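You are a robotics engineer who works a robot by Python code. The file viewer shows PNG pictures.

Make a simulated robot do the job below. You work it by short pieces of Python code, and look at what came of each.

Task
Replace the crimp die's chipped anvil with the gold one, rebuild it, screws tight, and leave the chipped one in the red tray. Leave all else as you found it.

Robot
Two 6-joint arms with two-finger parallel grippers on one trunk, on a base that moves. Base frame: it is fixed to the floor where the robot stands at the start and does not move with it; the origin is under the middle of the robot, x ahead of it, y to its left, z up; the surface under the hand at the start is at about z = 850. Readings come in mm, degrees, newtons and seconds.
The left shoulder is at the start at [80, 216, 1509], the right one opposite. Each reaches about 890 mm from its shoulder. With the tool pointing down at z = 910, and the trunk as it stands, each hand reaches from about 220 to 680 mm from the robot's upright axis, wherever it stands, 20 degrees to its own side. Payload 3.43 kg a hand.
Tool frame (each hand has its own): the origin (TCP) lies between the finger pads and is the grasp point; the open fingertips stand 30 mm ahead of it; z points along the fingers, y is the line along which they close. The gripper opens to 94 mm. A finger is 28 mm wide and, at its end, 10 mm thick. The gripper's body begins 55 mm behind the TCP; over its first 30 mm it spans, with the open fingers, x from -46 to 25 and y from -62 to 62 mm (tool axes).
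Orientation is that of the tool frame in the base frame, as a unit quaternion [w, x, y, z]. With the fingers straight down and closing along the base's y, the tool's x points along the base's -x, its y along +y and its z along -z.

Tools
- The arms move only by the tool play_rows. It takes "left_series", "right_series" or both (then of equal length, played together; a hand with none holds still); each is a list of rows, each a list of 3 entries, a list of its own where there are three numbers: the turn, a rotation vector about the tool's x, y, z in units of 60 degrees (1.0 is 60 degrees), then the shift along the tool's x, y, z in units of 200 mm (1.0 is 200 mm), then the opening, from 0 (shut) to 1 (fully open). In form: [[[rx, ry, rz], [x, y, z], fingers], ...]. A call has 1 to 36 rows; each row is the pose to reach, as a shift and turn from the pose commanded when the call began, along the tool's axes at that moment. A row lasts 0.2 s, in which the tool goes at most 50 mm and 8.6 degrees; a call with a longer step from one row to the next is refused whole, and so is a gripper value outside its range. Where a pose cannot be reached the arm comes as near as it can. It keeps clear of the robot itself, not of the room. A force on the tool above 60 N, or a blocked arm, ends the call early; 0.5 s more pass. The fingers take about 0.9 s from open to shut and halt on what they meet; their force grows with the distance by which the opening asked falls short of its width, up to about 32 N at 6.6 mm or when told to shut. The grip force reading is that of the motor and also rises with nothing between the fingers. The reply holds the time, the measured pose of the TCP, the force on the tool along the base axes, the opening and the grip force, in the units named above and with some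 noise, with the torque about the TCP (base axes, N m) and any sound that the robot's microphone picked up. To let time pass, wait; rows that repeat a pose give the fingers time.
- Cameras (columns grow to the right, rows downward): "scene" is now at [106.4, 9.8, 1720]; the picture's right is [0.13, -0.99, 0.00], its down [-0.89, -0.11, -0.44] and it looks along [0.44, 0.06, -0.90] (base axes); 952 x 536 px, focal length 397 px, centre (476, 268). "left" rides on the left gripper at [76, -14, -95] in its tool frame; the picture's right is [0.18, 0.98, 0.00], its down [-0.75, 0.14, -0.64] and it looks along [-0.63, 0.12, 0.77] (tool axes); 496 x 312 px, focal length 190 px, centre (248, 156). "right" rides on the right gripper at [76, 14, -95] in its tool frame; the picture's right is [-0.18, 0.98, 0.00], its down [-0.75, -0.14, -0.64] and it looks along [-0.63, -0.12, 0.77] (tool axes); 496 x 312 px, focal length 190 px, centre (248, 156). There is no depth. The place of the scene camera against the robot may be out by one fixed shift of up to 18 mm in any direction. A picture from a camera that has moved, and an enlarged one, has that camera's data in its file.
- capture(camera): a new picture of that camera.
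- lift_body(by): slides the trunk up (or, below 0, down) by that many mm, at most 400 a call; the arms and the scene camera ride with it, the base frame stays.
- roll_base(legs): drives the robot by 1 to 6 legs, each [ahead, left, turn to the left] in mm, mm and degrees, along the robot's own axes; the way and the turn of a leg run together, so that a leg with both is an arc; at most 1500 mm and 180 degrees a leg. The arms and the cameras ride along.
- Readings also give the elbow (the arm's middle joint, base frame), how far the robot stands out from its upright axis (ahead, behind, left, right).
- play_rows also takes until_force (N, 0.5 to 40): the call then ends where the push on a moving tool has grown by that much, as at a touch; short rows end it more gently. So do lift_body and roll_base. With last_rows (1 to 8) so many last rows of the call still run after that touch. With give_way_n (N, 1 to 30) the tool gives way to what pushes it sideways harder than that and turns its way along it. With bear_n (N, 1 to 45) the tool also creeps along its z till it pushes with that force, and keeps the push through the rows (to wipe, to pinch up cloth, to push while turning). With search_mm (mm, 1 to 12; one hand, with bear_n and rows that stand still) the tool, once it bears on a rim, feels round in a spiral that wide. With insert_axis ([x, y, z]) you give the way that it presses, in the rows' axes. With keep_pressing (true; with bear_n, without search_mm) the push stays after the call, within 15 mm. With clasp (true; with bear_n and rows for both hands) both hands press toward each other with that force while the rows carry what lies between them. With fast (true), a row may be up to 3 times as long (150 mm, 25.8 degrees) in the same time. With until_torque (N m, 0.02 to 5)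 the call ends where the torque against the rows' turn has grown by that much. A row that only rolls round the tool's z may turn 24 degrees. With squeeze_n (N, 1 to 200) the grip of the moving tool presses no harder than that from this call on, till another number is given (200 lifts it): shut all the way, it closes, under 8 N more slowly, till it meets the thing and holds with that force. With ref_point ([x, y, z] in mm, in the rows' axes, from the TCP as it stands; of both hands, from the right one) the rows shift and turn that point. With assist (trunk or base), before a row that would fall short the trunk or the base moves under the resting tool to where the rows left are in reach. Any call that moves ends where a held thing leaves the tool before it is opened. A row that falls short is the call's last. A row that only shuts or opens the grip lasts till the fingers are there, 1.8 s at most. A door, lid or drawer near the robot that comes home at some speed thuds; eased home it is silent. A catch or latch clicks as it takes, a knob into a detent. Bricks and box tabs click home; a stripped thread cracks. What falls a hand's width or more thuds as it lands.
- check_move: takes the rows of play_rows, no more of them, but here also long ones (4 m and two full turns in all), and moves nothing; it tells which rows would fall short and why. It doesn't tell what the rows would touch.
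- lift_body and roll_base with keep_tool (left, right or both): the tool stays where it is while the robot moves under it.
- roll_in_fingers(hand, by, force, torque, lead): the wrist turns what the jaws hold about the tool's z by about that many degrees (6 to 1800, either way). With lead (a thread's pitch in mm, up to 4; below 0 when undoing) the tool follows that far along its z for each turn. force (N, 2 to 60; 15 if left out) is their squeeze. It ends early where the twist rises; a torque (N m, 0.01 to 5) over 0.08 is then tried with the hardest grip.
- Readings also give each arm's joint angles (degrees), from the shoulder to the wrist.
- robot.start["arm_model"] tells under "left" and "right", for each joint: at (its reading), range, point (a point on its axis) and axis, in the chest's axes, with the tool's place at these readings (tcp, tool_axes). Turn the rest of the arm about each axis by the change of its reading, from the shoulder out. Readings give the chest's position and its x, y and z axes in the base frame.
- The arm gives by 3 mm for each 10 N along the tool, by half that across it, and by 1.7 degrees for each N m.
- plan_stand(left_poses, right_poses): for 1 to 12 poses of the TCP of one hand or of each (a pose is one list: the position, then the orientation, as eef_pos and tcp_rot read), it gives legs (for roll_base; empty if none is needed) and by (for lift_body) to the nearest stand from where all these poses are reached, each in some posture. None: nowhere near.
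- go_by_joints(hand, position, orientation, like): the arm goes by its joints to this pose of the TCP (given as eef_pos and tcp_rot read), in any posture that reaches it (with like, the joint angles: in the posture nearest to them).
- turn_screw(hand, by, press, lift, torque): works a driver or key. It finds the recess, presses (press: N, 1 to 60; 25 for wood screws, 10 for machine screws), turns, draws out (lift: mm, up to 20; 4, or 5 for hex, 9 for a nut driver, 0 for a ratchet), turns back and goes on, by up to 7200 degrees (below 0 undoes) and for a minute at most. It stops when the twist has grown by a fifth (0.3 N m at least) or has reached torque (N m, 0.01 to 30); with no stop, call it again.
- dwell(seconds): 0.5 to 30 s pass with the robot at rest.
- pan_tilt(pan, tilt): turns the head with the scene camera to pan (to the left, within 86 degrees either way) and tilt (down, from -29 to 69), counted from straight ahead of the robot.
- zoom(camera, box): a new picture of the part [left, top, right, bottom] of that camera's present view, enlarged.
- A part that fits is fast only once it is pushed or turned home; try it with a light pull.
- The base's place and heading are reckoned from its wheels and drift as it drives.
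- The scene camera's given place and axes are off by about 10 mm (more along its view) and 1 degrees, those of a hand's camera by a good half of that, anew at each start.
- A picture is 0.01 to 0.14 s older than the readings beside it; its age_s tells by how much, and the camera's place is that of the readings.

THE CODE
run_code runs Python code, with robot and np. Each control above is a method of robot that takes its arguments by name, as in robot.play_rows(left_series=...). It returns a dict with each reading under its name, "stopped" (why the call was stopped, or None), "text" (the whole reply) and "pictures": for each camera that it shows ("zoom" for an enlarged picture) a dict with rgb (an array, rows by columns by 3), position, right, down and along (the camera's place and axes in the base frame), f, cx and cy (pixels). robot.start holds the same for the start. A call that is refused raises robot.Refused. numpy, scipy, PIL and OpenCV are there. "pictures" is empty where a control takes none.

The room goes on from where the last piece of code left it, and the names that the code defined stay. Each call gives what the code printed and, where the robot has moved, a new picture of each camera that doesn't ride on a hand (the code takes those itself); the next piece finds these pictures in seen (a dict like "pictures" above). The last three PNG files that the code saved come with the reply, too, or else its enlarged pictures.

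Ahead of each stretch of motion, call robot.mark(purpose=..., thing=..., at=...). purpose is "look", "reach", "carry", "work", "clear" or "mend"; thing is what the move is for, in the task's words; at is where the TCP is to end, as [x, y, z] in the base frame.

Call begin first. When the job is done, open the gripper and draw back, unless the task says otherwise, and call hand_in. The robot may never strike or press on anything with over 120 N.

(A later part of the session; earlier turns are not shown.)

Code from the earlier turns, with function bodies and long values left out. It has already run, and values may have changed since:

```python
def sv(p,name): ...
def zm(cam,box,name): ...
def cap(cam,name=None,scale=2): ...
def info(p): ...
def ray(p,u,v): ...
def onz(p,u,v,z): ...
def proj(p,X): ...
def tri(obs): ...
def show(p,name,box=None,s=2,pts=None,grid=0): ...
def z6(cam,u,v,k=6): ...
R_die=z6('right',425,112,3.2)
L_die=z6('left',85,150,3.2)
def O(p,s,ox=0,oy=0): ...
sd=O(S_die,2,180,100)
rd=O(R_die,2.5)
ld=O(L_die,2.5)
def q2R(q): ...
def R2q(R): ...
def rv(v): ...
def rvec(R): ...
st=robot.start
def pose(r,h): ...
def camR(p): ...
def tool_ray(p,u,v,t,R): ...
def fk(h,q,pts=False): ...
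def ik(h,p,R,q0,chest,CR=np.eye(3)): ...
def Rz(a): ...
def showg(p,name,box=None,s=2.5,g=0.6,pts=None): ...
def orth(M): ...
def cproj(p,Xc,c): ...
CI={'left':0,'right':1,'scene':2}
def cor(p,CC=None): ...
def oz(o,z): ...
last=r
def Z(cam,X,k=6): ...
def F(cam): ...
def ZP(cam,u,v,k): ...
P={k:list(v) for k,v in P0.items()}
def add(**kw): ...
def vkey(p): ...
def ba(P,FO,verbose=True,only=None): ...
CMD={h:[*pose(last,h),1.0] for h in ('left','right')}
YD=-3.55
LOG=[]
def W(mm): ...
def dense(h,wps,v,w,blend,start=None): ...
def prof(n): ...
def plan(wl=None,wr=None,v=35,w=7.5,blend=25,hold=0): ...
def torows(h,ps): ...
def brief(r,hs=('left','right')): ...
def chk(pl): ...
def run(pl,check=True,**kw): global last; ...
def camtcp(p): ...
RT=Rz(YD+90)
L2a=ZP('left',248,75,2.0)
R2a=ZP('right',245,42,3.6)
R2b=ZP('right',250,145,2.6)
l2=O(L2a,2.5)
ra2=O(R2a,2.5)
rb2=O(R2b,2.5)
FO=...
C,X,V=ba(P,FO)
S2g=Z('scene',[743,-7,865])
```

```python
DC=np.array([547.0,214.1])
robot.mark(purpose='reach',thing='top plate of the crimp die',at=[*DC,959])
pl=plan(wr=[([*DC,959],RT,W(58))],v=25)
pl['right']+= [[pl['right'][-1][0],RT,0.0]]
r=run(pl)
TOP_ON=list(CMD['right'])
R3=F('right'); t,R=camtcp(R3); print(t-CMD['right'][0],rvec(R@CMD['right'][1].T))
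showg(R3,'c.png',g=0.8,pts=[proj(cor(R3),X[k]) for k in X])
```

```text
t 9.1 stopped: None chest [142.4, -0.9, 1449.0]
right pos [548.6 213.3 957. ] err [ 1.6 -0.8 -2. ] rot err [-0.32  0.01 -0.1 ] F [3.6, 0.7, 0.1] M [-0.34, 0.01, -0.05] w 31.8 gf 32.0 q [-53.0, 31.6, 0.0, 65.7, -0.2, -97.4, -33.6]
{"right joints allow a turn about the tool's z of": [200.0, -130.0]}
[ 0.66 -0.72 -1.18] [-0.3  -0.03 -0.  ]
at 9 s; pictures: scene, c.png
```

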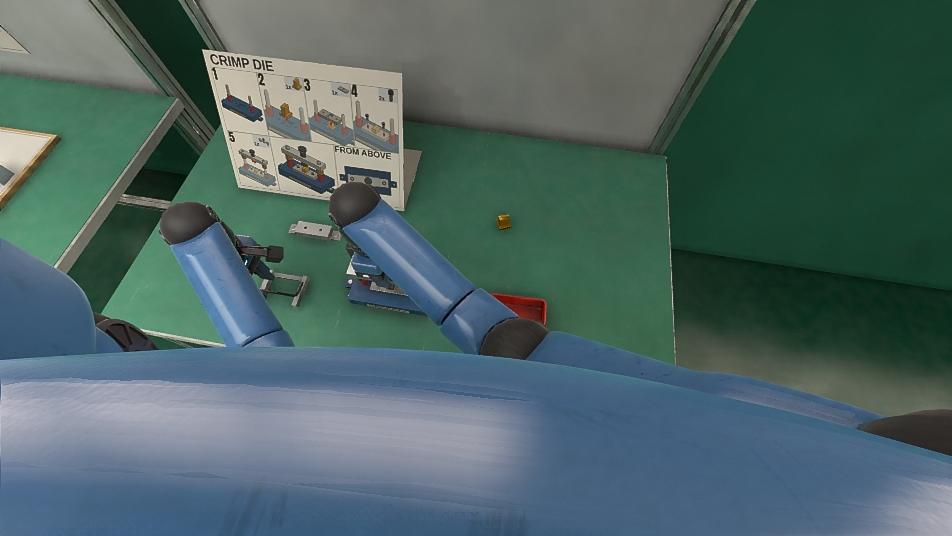

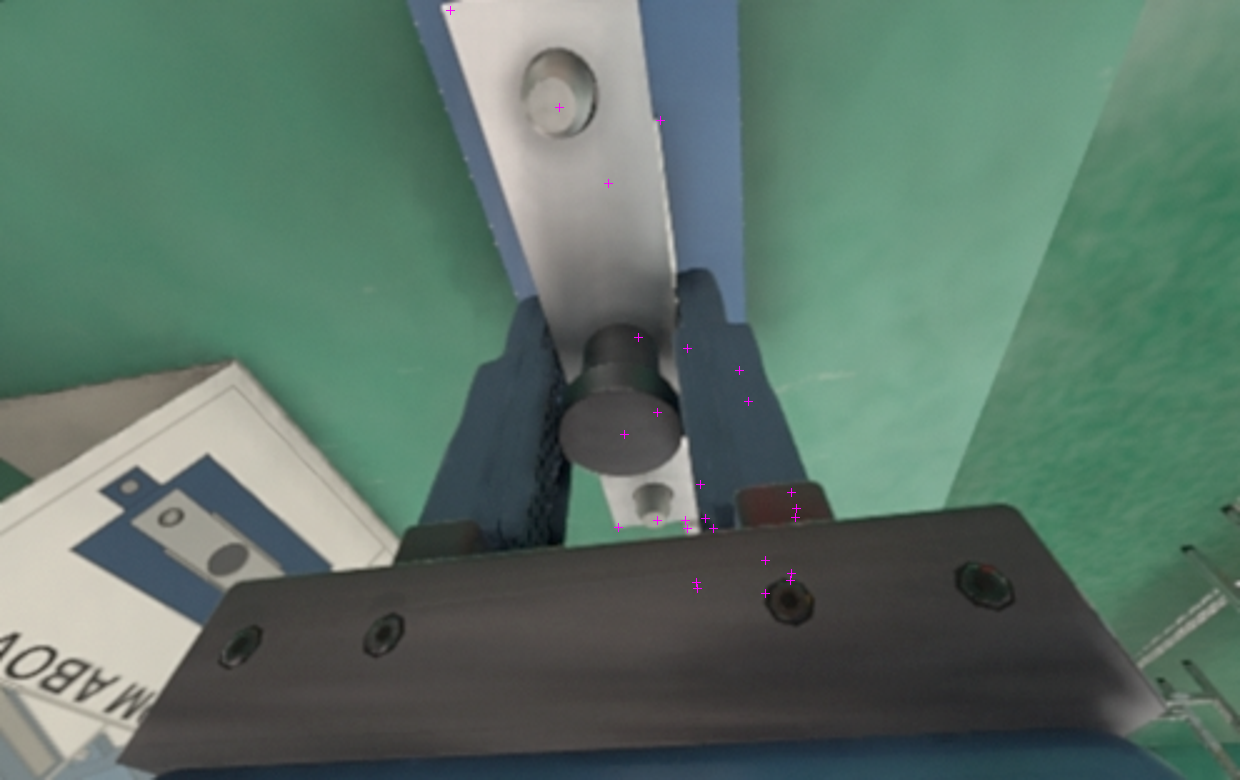

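```python
R3a=ZP('right',225,42,3.6); R3b=ZP('right',255,185,3.6)
robot.mark(purpose='carry',thing='top plate of the crimp die',at=[547.4,214.1,1022])
pl=plan(wr=[([547.4,214.1,964],RT),([547.4,214.1,1022],RT)],v=8,blend=1)
r=run(pl,until_force=25)
R4=F('right'); L4=F('left'); t,R=camtcp(R4); print(t-CMD['right'][0],rvec(R@CMD['right'][1].T))
showg(R4,'c.png',g=0.8)
S4=Z('scene',[547,214,950],5); show(S4,'a.png',None,1.3)
```

```text
t 13.0 stopped: None chest [142.4, -0.7, 1449.0]
right pos [ 546.   213.7 1020.4] err [-1.4 -0.4 -1.6] rot err [-0.24  0.09 -0.1 ] F [0.4, -0.1, -5.0] M [-0.01, 0.01, -0.01] w 31.8 gf 31.7 q [-53.0, 32.7, 0.0, 75.1, 0.0, -107.9, -33.5]
{"right joints allow a turn about the tool's z of": [200.0, -130.0]}
[ 0.08  0.71 -1.54] [-0.09  0.06 -0.06]
at 13 s; pictures: scene, c.png, a.png
```

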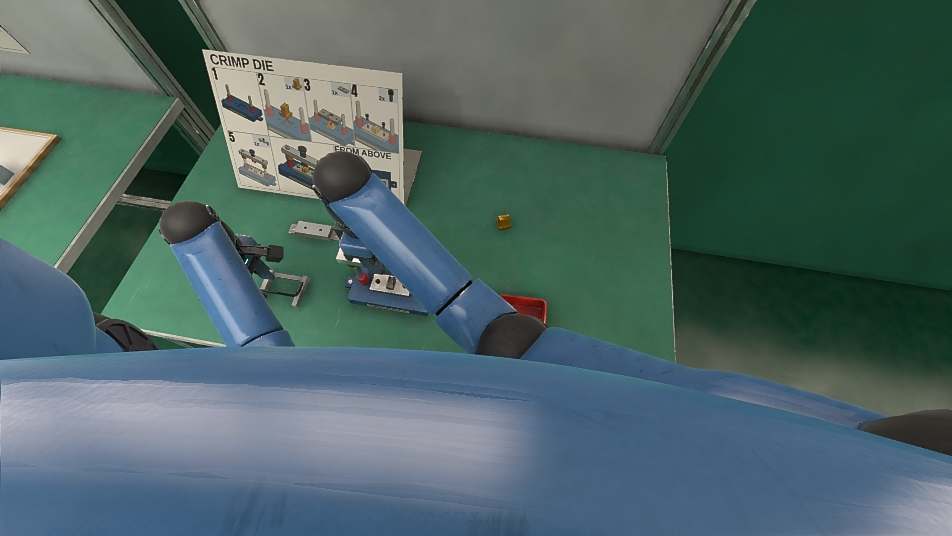

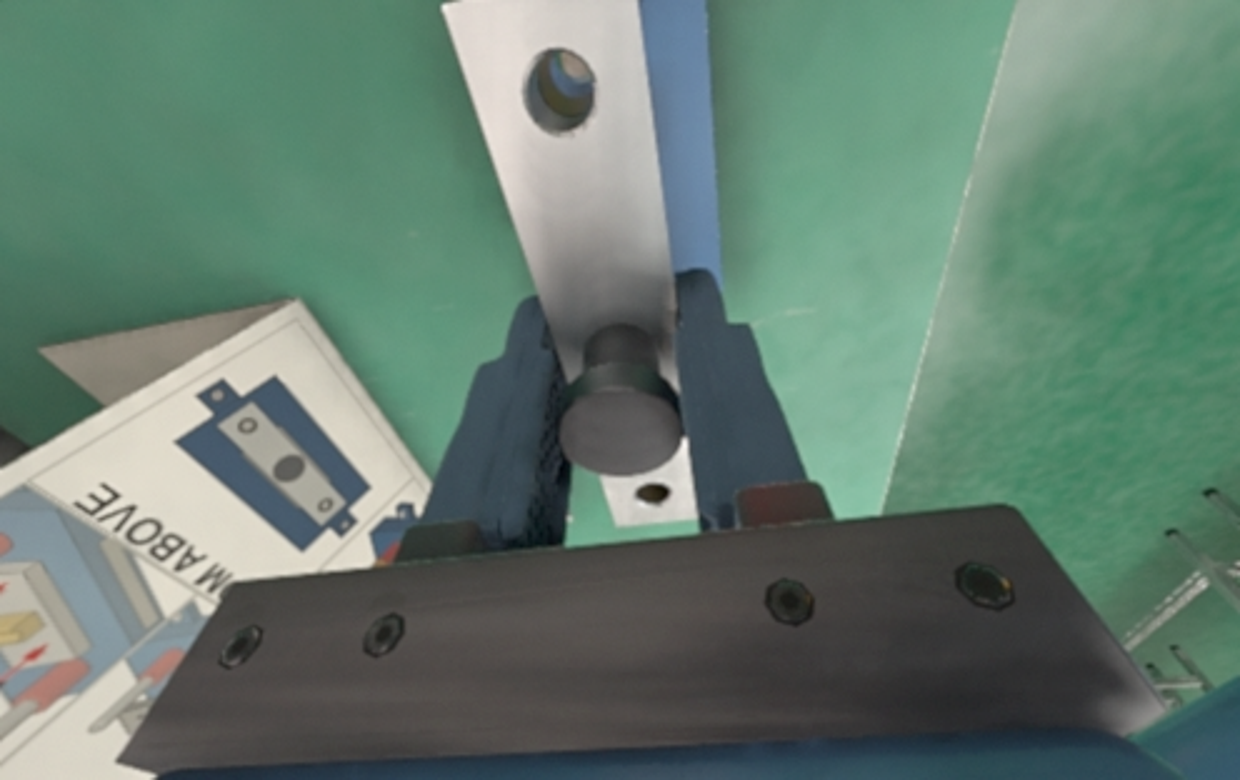

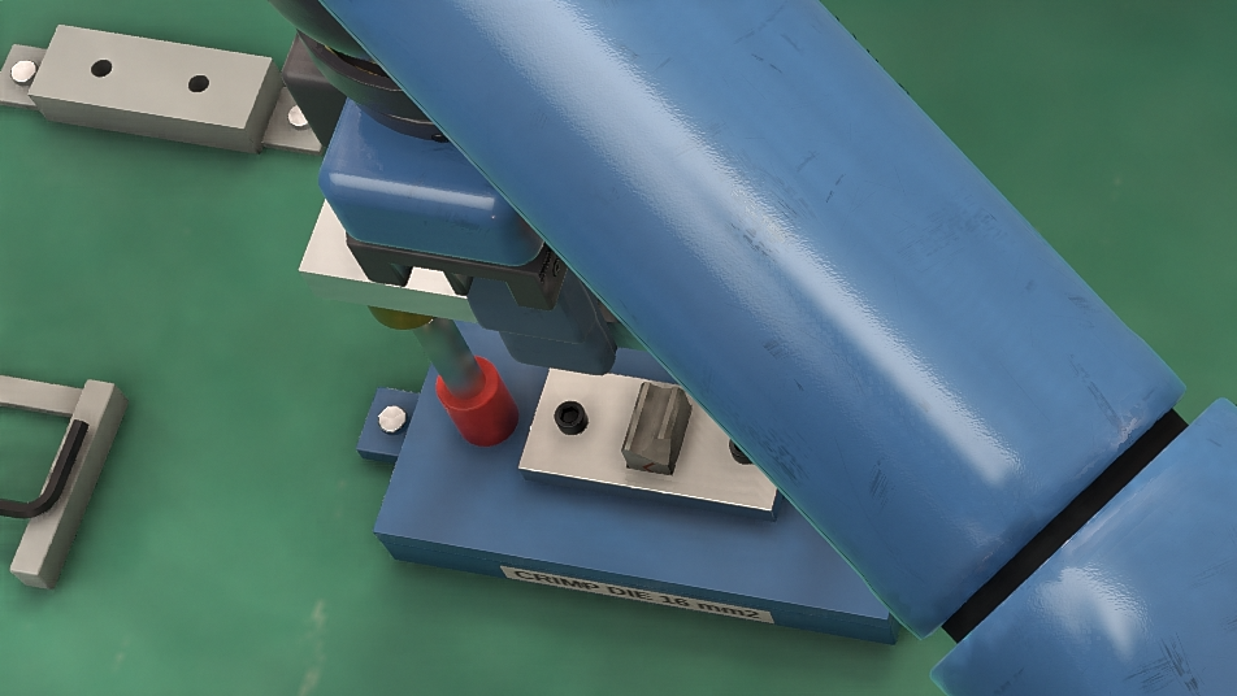

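```python
def corv(p):
    c=C[CI[p['cam']]]+V.get(vkey(p),np.zeros(6)); CC=C.copy(); CC[CI[p['cam']]]=c; return cor(p,CC)
def T3(*obs): return tri([(corv(p),u,v) for p,u,v in obs])
print('punch',T3(ld(752,417),rd(1033,455),sd(599,351)))
def circ(c,r_,z,n=24): a=np.linspace(0,2*np.pi,n,endpoint=False); return np.c_[c[0]+r_*np.cos(a),c[1]+r_*np.sin(a),np.full(n,z)]
pts=np.r_[circ(X['pinR'],10,874),circ(X['pinR'],11.5,904)]
show(R_die,'a.png',None,2.5,pts=proj(corv(R_die),pts))
show(L_die,'b.png',None,2.5,pts=proj(corv(L_die),pts))
```

```text
punch (array([539.74, 207.55, 905.4 ]), [0.3, 0.35, 0.4])
at 13 s; pictures: a.png, b.png
```

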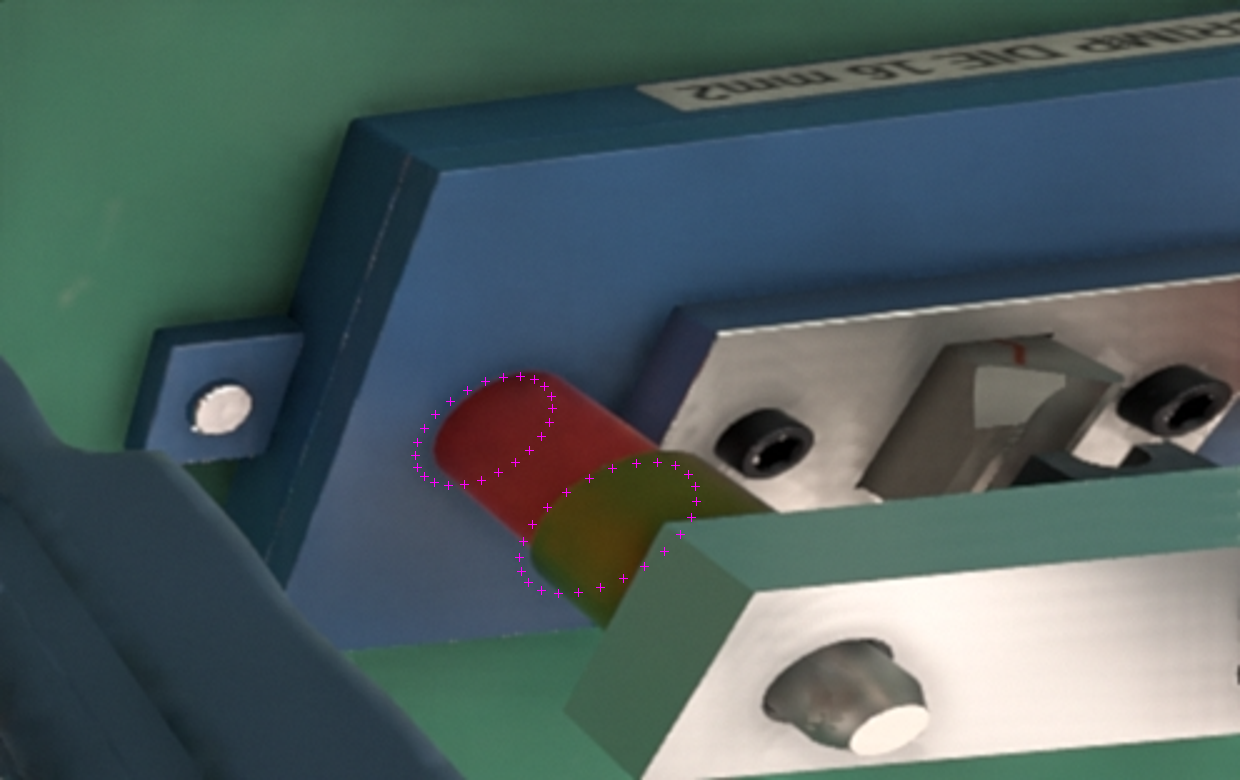

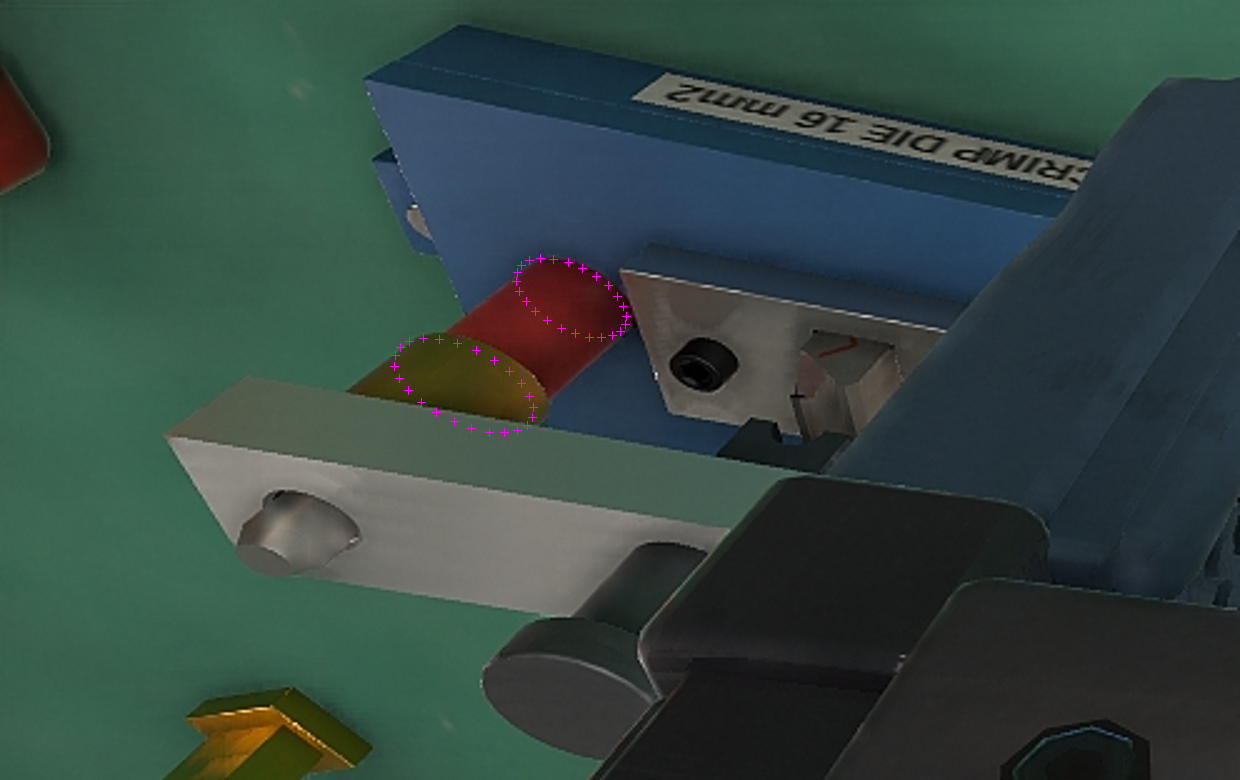

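```python
TOP_UP=list(CMD['right'])
TP=np.array([660,-190.])
robot.mark(purpose='carry',thing='top plate of the crimp die',at=[*TP,905])
pl=plan(wr=[([610,150,1018],),([655,-130,960],),([*TP,945],),([*TP,914],)],v=35,blend=40)
r=run(pl)
pl=plan(wr=[([*TP,901],)],v=2)
r=run(pl,until_force=6)
print(r['text'])
S5=Z('scene',[*TP,900],5); show(S5,'a.png',None,1.3)
R5=F('right'); showg(R5,'c.png',g=0.8); t,R=camtcp(R5); print(t)
```

```text
t 16.9 stopped: None chest [142.5, -1.4, 1449.0]
right pos [ 660.1 -191.4  913.2] err [ 0.1 -1.4 -0.8] rot err [-0.24  0.09 -0.1 ] F [0.2, 0.3, -3.9] M [0.01, -0.01, 0.03] w 31.8 gf 32.0 q [-3.6, 13.4, 0.0, 85.7, -0.1, -99.2, -83.0]
{"right joints allow a turn about the tool's z of": [250.0, -90.0]}
t 19.1 stopped: stopped in row 9 (right hand): the force on the tool changed by as much as was asked; the commanded pose now lies on the row's line, as far along as the tool got chest [142.6, -1.1, 1448.9]
right pos [ 658.5 -190.5  905.4] err [-1.5 -0.5  4.4] rot err [-0.24  0.09 -0.1 ] F [0.1, -0.2, -3.6] M [0.02, 0.01, 0.0] w 31.8 gf 32.5 q [-3.6, 13.3, 0.0, 84.3, -0.1, -97.8, -83.0]
{"right joints allow a turn about the tool's z of": [250.0, -90.0], 'stopped in row 9 (right hand)': "the force on the tool changed by as much as was asked; the commanded pose now lies on the row's line, as far along as the tool got"}
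resynced
time_s: 19.1
left_eef_pos: [507.0, 468.3, 925.0]
left_tcp_rot: [-0.002, -0.686, 0.728, -0.001]
left_contact_force: [0.3, 0.4, 0.4]
left_moment: [-0.01, 0.0, -0.03]
left_grip_width: 33.5
left_gripper_force: 0.1
left_joint angles: [42.1, 4.6, 0.0, 99.3, 0.2, -104.0, 44.7]
left_elbow: [273.2, 255.9, 1091.8]
right_eef_pos: [658.5, -190.5, 905.4]
right_tcp_rot: [-0.002, -0.684, 0.729, -0.001]
right_contact_force: [0.1, -0.2, -3.6]
right_moment: [0.02, 0.01, 0.0]
right_grip_width: 31.8
right_gripper_force: 32.5
right_joint angles: [-3.6, 13.3, 0.0, 84.3, -0.1, -97.8, -83.0]
right_elbow: [340.5, -209.0, 1102.6]
right joints allow a turn about the tool's z of: [250.0, -90.0]
trunk travel left (down, up): [-780.0, 60.0]
robot x, y, heading: [146.7, -0.5, -0.1]
stands out: [568.0, 359.0, 526.0, 304.0]
chest position: [142.6, -1.1, 1448.9]
chest axes: [[1.0, -0.0025, -0.0006], [0.0025, 1.0, 0.0], [0.0006, 0.0, 1.0]]
head pan, tilt: [7.3, 63.8]
stopped in row 9 (right hand): the force on the tool changed by as much as was asked; the commanded pose now lies on the row's line, as far along as the tool got
[ 658.99 -189.65  904.38]
at 19 s; pictures: scene, a.png, c.png
```

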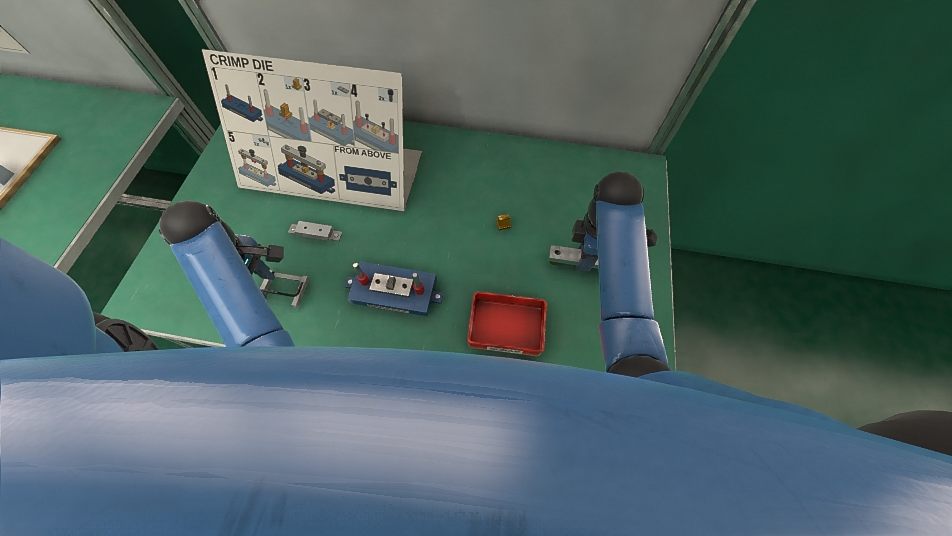

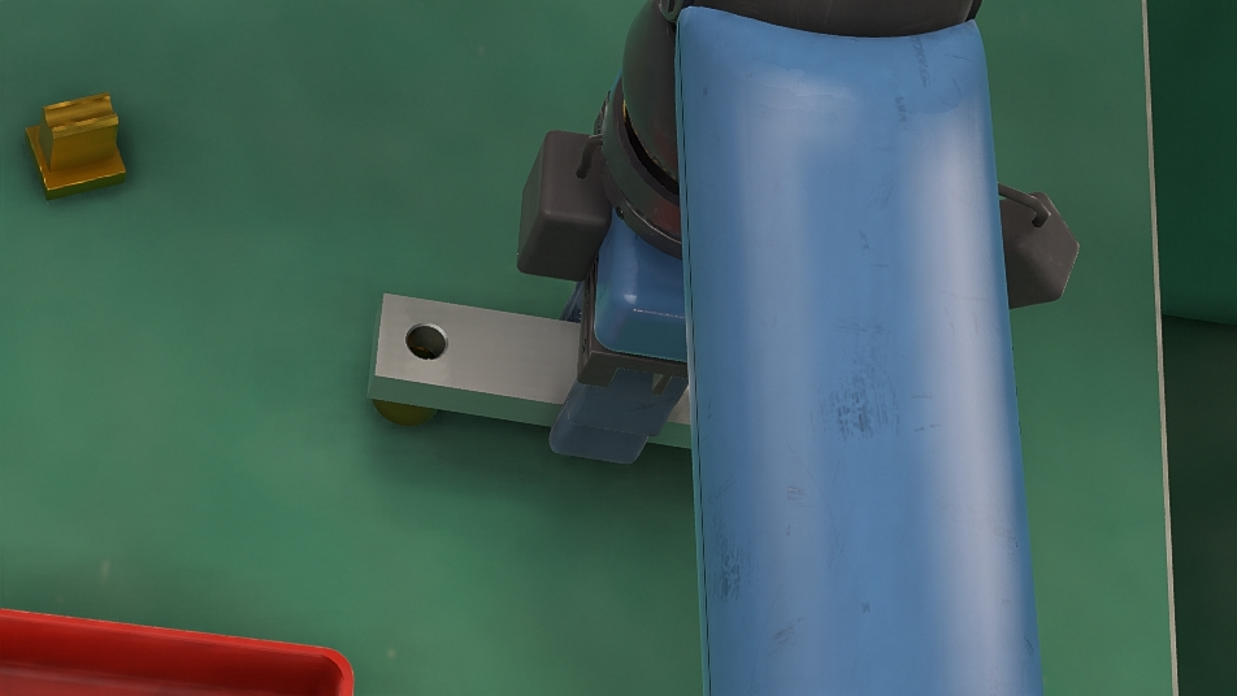

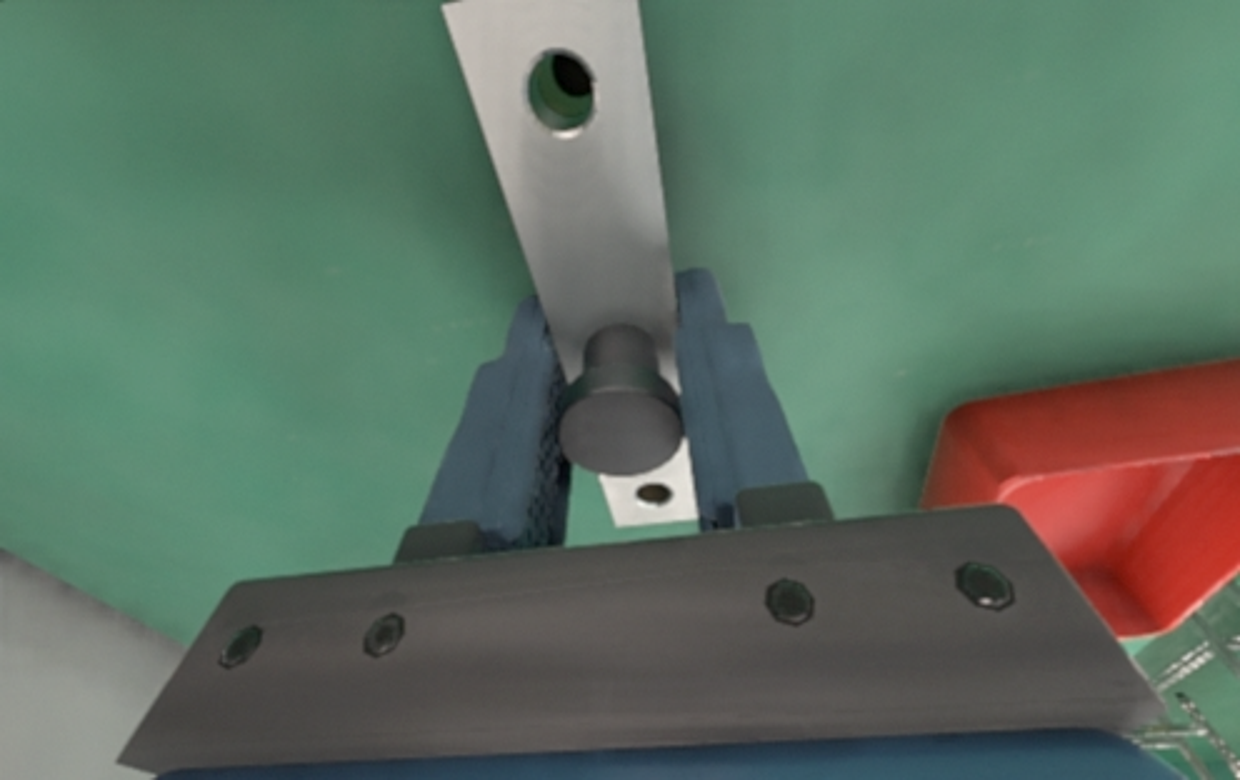

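```python
CMD['right']=[np.array([*TP,905.7]),RT,0.0]
CMD['left'][0]=CMD['left'][0]+[-1.1,0,0]
def run(pl,check=True,**kw):
    global last
    if check:
        t=chk(pl)
        if 'every row is in reach' not in t: raise RuntimeError(t)
    old={h:list(CMD[h]) for h in CMD}
    r=robot.play_rows(**{h+'_series':torows(h,ps) for h,ps in pl.items()},**kw); last=r
    for h,ps in pl.items(): CMD[h]=list(ps[-1])
    if r['stopped'] and "on the row's line" in r['stopped'] and 'bear_n' not in kw and 'give_way_n' not in kw:
        for h,ps in pl.items():
            p,R=pose(r,h); p=(p+2*camtcp(F(h))[0])/3; K=[old[h]]+ps; best=None
            for a,b in zip(K,K[1:]):
                for u in np.linspace(0,1,41):
                    c=[a[0]+u*(b[0]-a[0]),rv(u*rvec(b[1]@a[1].T))@a[1],b[2]]; e=np.linalg.norm(c[0]-p)**2+(3*np.linalg.norm(rvec(R@c[1].T)))**2
                    if best is None or e<best[0]: best=(e,c)
            CMD[h]=best[1]; print('on line',h,CMD[h][0])
    elif r['stopped'] or 'bear_n' in kw or 'give_way_n' in kw:
        for h in pl:
            p,R=pose(r,h); p2,R2_=camtcp(F(h)); print('resync from',CMD[h][0]); CMD[h][0],CMD[h][1]=(p+2*p2)/3,R2_
    brief(r,tuple(pl))
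    LOG.append((r,{h:list(CMD[h]) for h in CMD}))
    return r
def brief(r,hs=('left','right')):
    print('t',r.get('time_s'),'stopped:',r['stopped'],'chest',r.get('chest position'))
    for h in hs:
        p,R=pose(r,h); print(h,'pos',p,'err',p-CMD[h][0],'rot err',rvec(R@CMD[h][1].T),'F',r[h+'_contact_force'],'M',r[h+'_moment'],'w',r[h+'_grip_width'],'gf',r[h+'_gripper_force'],'q',r[h+'_joint angles'])
    ex={k:v for k,v in r.items() if k not in st and 'joints allow' not in k and not k.startswith('stopped in')}
    if ex: print(ex)
S6=Z('scene',[547,214,890],6); show(S6,'a.png',[276,148,676,388],3,pts=[proj(cor(S6),X[k]) for k in ('scrL','scrR','pinL','pinR','clamp_tnr','clamp_tnl')])
robot.mark(purpose='clear',thing='top plate of the crimp die',at=[*TP,965])
p=np.array([*TP,904.7])
r=run({'right':[[p,RT,0.0],[p,RT,W(52)]]}); TOP_DOWN=list(CMD['right'])
R6=F('right')
YK=-3.15; RLk=Rz(YK+90); KEYP=np.array([507.9,469,887.])
robot.mark(purpose='reach',thing='hex key',at=KEYP.tolist())
r=run(plan(wr=[([*TP,965],)],wl=[(KEYP,RLk,W(22))],v=25))
L6=F('left'); R7=F('right'); showg(L6,'b.png',g=0.8,pts=[proj(cor(L6),X[k]) for k in X]); showg(R7,'c.png',g=0.8)
print(camtcp(L6)[0]-CMD['left'][0],camtcp(R7)[0]-CMD['right'][0])
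```

```text
t 20.1 stopped: None chest [142.2, -0.9, 1449.0]
right pos [ 659.  -188.9  903.2] err [-1.   1.1 -1.5] rot err [-0.24  0.09 -0.1 ] F [0.2, -0.3, -0.1] M [0.01, 0.01, -0.01] w 51.9 gf 0.2 q [-3.7, 13.4, 0.0, 84.0, 0.0, -97.5, -82.9]
t 21.4 stopped: None chest [142.0, -1.1, 1449.0]
left pos [509.1 468.1 887.1] err [ 1.2 -0.9  0.1] rot err [-0.24  0.09 -0.25] F [-0.3, 1.4, 0.3] M [-0.01, -0.02, 0.02] w 21.6 gf 0.1 q [41.8, 4.4, 0.0, 92.6, 0.2, -97.2, 44.9]
right pos [ 657.6 -190.7  964. ] err [-2.4 -0.7 -1. ] rot err [-0.24  0.09 -0.1 ] F [0.4, 0.5, 0.3] M [-0.02, -0.01, 0.01] w 51.9 gf 0.1 q [-3.7, 14.3, 0.0, 93.4, -0.1, -107.8, -82.8]
[ 0.03 -0.63  0.16] [-1.58  0.3  -2.87]
at 21 s; pictures: scene, a.png, b.png, c.png
```

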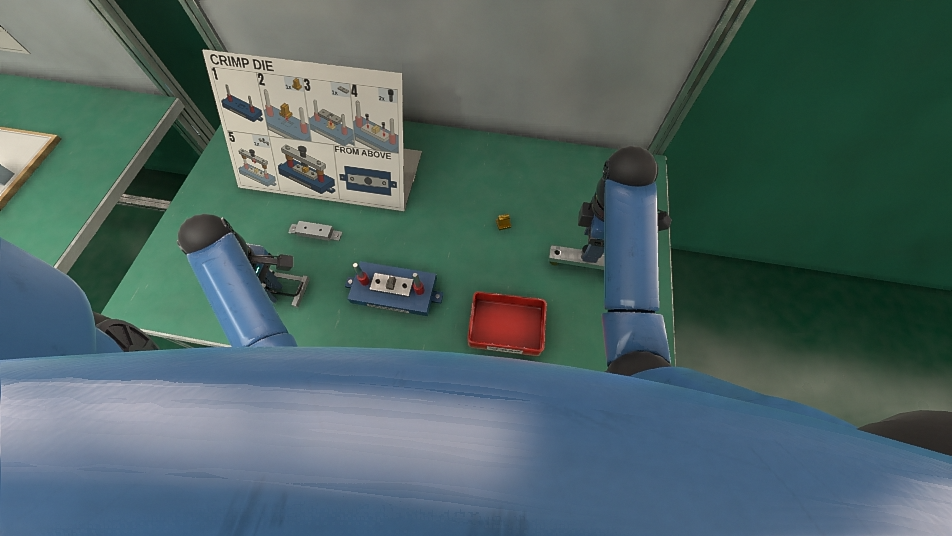

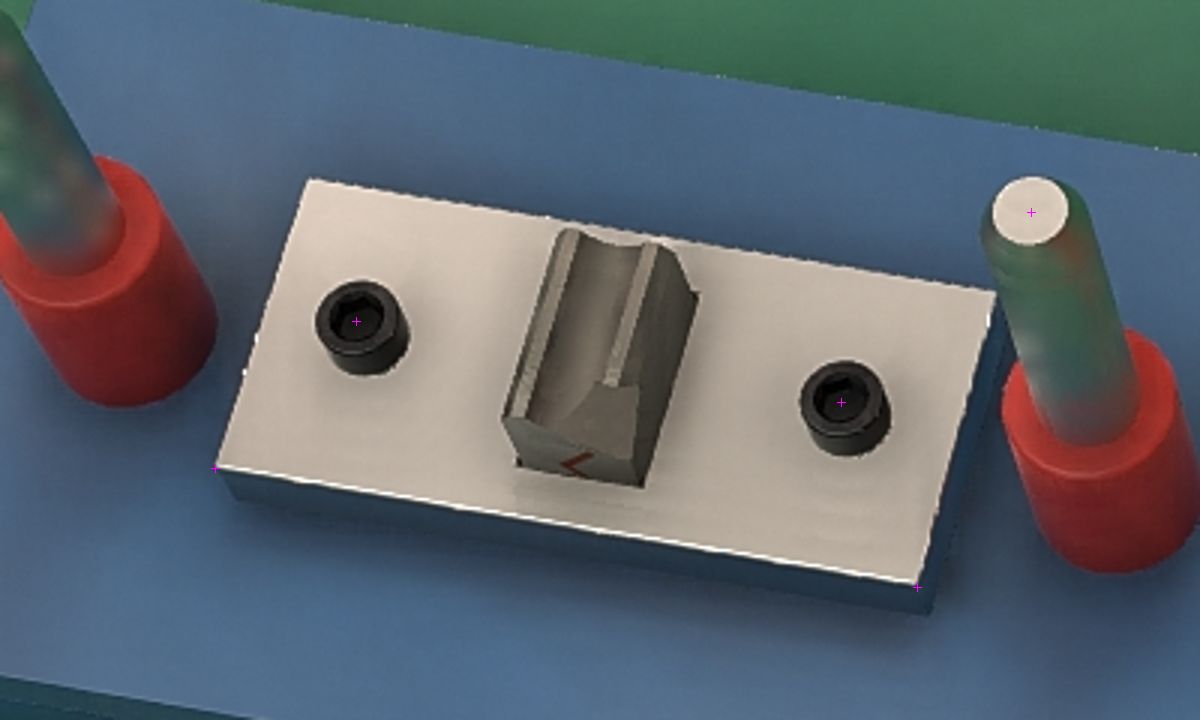

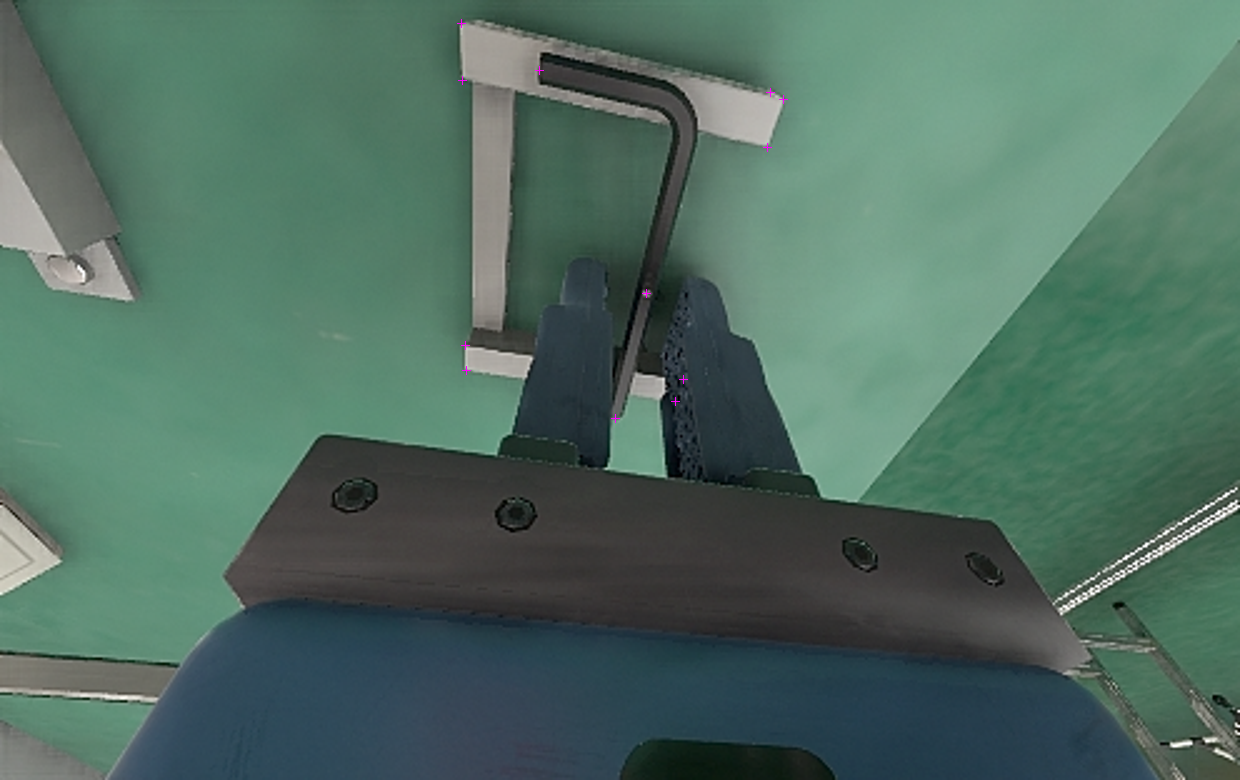

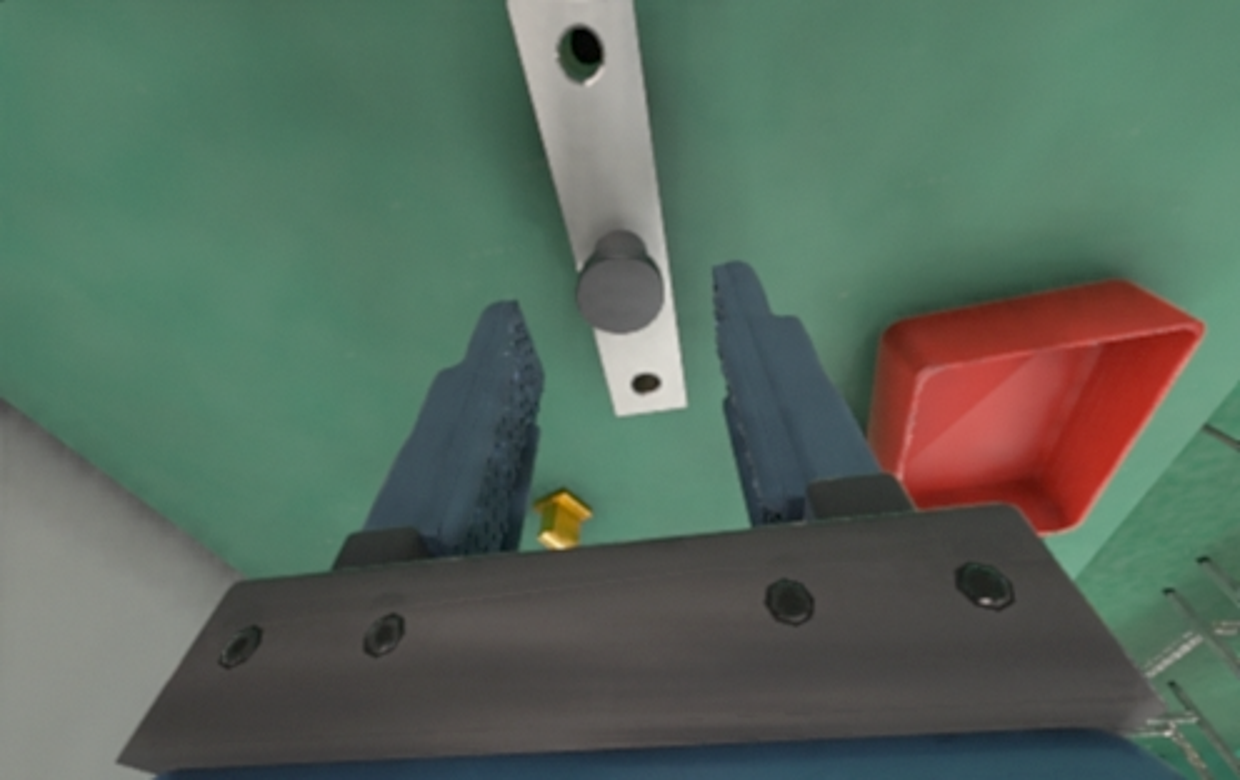

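```python
for c in (CMD['right'],TOP_DOWN): c[0]=c[0]+[0,0,-1.5]
L6a=ZP('left',250,88,1.8)
robot.mark(purpose='reach',thing='hex key',at=KEYP.tolist())
r=run({'left':[[KEYP,RLk,0.0]]}); KEY_DOWN=list(CMD['left'])
L7=ZP('left',250,88,1.8); showg(L7,'b.png',g=0.7)
robot.mark(purpose='carry',thing='hex key',at=(KEYP+[0,0,30]).tolist())
r=run(plan(wl=[(KEYP+[0,0,30],)],v=20))
L8=ZP('left',250,88,1.8); showg(L8,'c.png',g=0.7)
```

```text
t 22.1 stopped: None chest [142.0, -1.1, 1449.0]
left pos [510.  468.3 888. ] err [ 2.1 -0.7  1. ] rot err [-0.24  0.09 -0.25] F [0.0, 0.9, 1.0] M [0.0, 0.02, -0.02] w 4.5 gf 32.4 q [41.8, 4.4, 0.0, 92.7, 0.2, -97.3, 45.0]
{'left_mean force': [0.14, -0.1, -0.03], 'right_mean force': [0.14, -0.03, 0.43]}
t 22.9 stopped: None chest [140.8, -2.3, 1448.2]
left pos [509.3 470.  919. ] err [1.4 1.  2. ] rot err [-0.24  0.09 -0.25] F [0.5, 1.2, -0.1] M [0.02, -0.02, 0.01] w 4.5 gf 32.2 q [42.0, 4.6, 0.0, 97.9, 0.2, -102.7, 44.8]
at 23 s; pictures: scene, b.png, c.png
```

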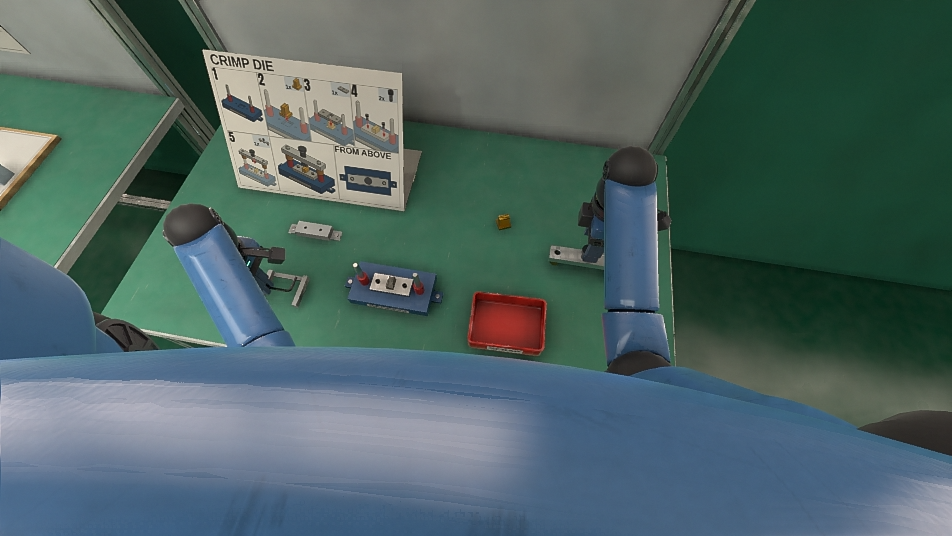

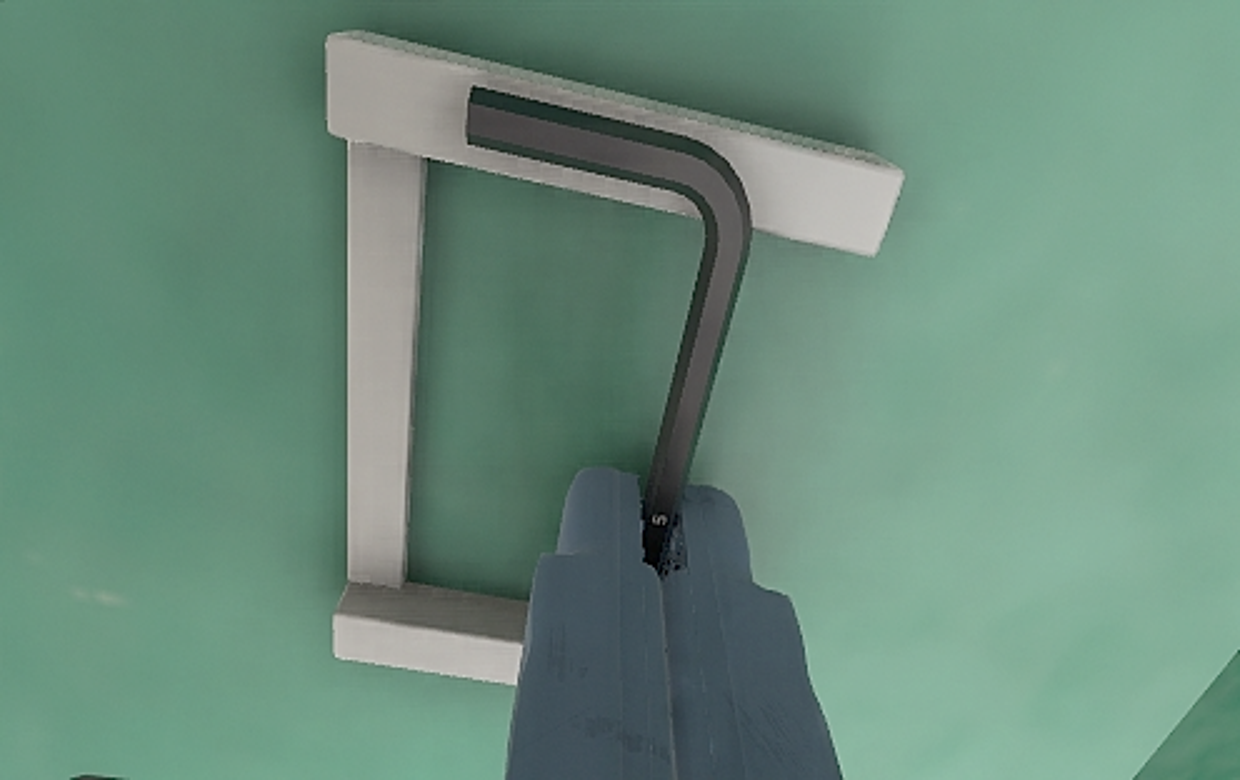

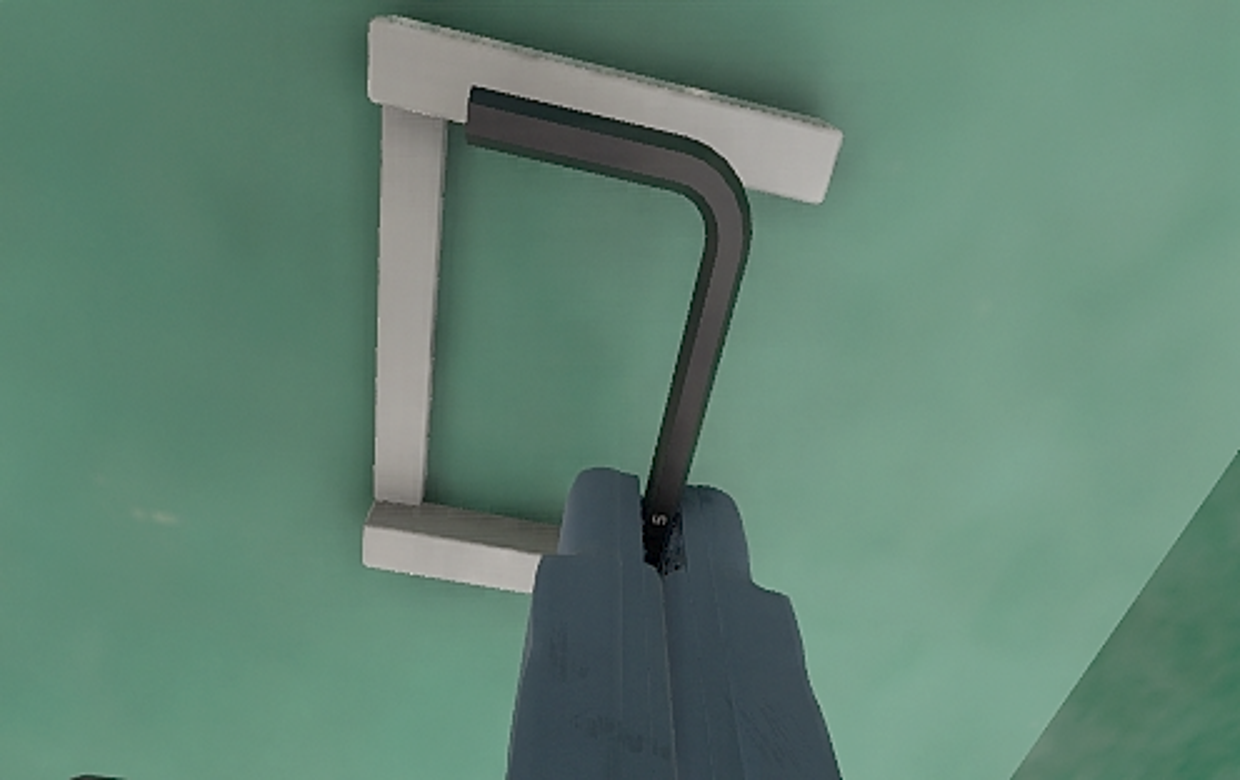

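```python
RK0=rv([0,0,YK]); RLrel=RK0.T@RLk
RK=rv([-45,0,0]); s_,a_,n_=RK.T; G=np.array([615,35,965.])
RLh=RK@RLrel; PLh=G+21.7*n_
RRh=np.stack([-s_,n_,a_],1); PRh=G-55.3*a_
print(PLh,PRh,PRh-45*a_,np.linalg.det(RRh))
def slerp(A,B,u): return rv(u*rvec(B@A.T))@A
pl=plan(wl=[([600,360,965],slerp(RLk,RLh,0.25)),(PLh,RLh)],wr=[([650,-150,1000],slerp(RT,RRh,0.35),W(26)),(PRh-45*a_,RRh)],blend=80)
print(len(pl['left']),chk(pl))
# also the final approach
pl2={'left':[pl['left'][-1]]*2,'right':[pl['right'][-1],[PRh,RRh,W(26)]]}; print(chk(pl2))
robot.mark(purpose='carry',thing='hex key',at=PLh.tolist())
r=run(pl)
L9=F('left');R9=F('right'); showg(L9,'b.png',g=0.7); showg(R9,'c.png',g=0.7)
for p in (L9,R9): t,R=camtcp(p); print(t-CMD[p['cam']][0],rvec(R@CMD[p['cam']][1].T))
S9=Z('scene',PRh,5); show(S9,'a.png',None,1.3)
```

```text
[615.    50.34 980.34] [ 615.    -4.1 1004.1] [ 615.    -35.92 1035.92] 1.0
17 right hand would fall short: row 5, 6, 7, 8, 9, 10, 11, 12 (row 5: joint 5 at its end (1 is at the shoulder); short by 5.0 mm and 3.0 degrees; another posture of the arm reaches the last pose; with assist the robot looks for a place from which the rows are in reach)
right hand would fall short: row 1 (row 1: joint 5 at its end (1 is at the shoulder); short by 126.0 mm and 68.0 degrees; another posture of the arm reaches the last pose; with assist the robot looks for a place from which the rows are in reach)
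Traceback (most recent call last):
  File "code27", line 13, in <module>
    r=run(pl)
  File "code25", line 8, in run
    if 'every row is in reach' not in t: raise RuntimeError(t)
                                         ^^^^^^^^^^^^^^^^^^^^^
RuntimeError: right hand would fall short: row 5, 6, 7, 8, 9, 10, 11, 12 (row 5: joint 5 at its end (1 is at the shoulder); short by 5.0 mm and 3.0 degrees; another posture of the arm reaches the last pose; with assist the robot looks for a place from which the rows are in reach)
at 23 s; pictures: scene
```

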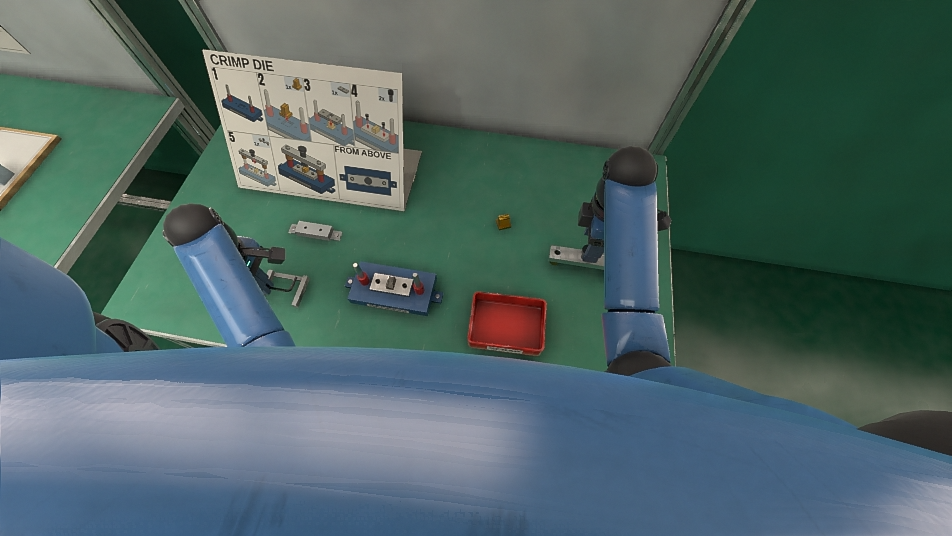

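```python
def margins(pl):
    ch=np.array(last['chest position'])
    for h,ps in pl.items():
        q=last[h+'_joint angles']; out=[]
        for p,R,g in ps: q,e,m=ik(h,p,R,q,ch); out.append(int(m) if e<1 else None)
        print(h,out,q.round())
G=np.array([620,35,955.]); PLh=G+21.7*n_; PRh=G-55.3*a_
def tiltpath(p0,p1,t0,t1,y0,y1,g,n=4,bow=(0,0,0)):
    return [(np.array(p0)+(np.array(p1)-p0)*u+4*u*(1-u)*np.array(bow),rv([t0+(t1-t0)*u,0,0])@Rz(y0+(y1-y0)*u),g) for u in np.arange(1,n+1)/n]
wl=tiltpath(CMD['left'][0],PLh,0,-45,YK+90,90,0.0,6,(50,0,20))
wr=tiltpath(CMD['right'][0],PRh-45*a_,0,45,YD+90,0,W(26),6)
print(rvec(wl[-1][1]@RLh.T),rvec(wr[-1][1]@RRh.T))
pl=plan(wl=wl,wr=wr,blend=80); margins(pl); print(chk(pl))
for p,R,g in pl['left']: print(p+30*R[:,2],end=' ')
robot.mark(purpose='carry',thing='hex key',at=PLh.tolist())
r=run(pl)
L9=F('left');R9=F('right'); showg(L9,'b.png',g=0.7); showg(R9,'c.png',g=0.7)
for p in (L9,R9): t,R=camtcp(p); print(t-CMD[p['cam']][0],rvec(R@CMD[p['cam']][1].T))
S9=Z('scene',PRh,5); show(S9,'a.png',None,1.3)
```

```text
[ 0. -0. -0.] [0. 0. 0.]
left [12, 10, 8, 5, 4, 2, 2, 2, 3, 5, 7, 9, 13, 16, 18, 19] [ -3.   7.   0.  94.  45. -96.  99.]
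right [7, 6, 6, 5, 5, 5, 5, 6, 6, 7, 8, 10, 11, 13, 14, 14] [  -5.    9.    0.  102.   46. -101.   18.]
every row is in reach
[511.02 464.04 888.35] [520.4  449.17 892.4 ] [536.   424.37 899.2 ] [553.78 393.93 907.06] [570.11 362.46 914.47] [584.92 330.04 921.39] [597.83 296.64 927.69] [608.79 262.34 933.34] [617.44 227.28 938.2 ] [623.69 191.56 942.25] [627.31 155.48 945.37] [628.23 119.17 947.53] [626.42  83.01 948.69] [622.99  53.05 948.97] [620.75  35.11 949.09] [620.    29.13 949.13] t 26.5 stopped: None chest [141.0, -2.2, 1448.2]
left pos [620.1  50.7 972.9] err [0.1  0.36 2.56] rot err [-0.33 -0.02 -0.26] F [-0.5, 1.0, -0.2] M [-0.01, 0.02, 0.02] w 4.5 gf 31.9 q [-2.4, 6.8, 0.0, 94.0, 45.6, -96.0, 99.3]
right pos [ 619.2  -35.4 1026.7] err [-0.8   0.52  0.78] rot err [-0.33  0.12  0.3 ] F [-0.1, -0.7, -0.5] M [-0.02, -0.02, -0.02] w 25.7 gf 0.1 q [-5.4, 8.6, 0.0, 101.9, 45.7, -101.0, 18.2]
[-0.58  0.25  1.24] [-0.38  0.01 -0.27]
[-0.95  0.68  1.16] [-0.04  0.11  0.19]
at 27 s; pictures: scene, b.png, c.png, a.png
```

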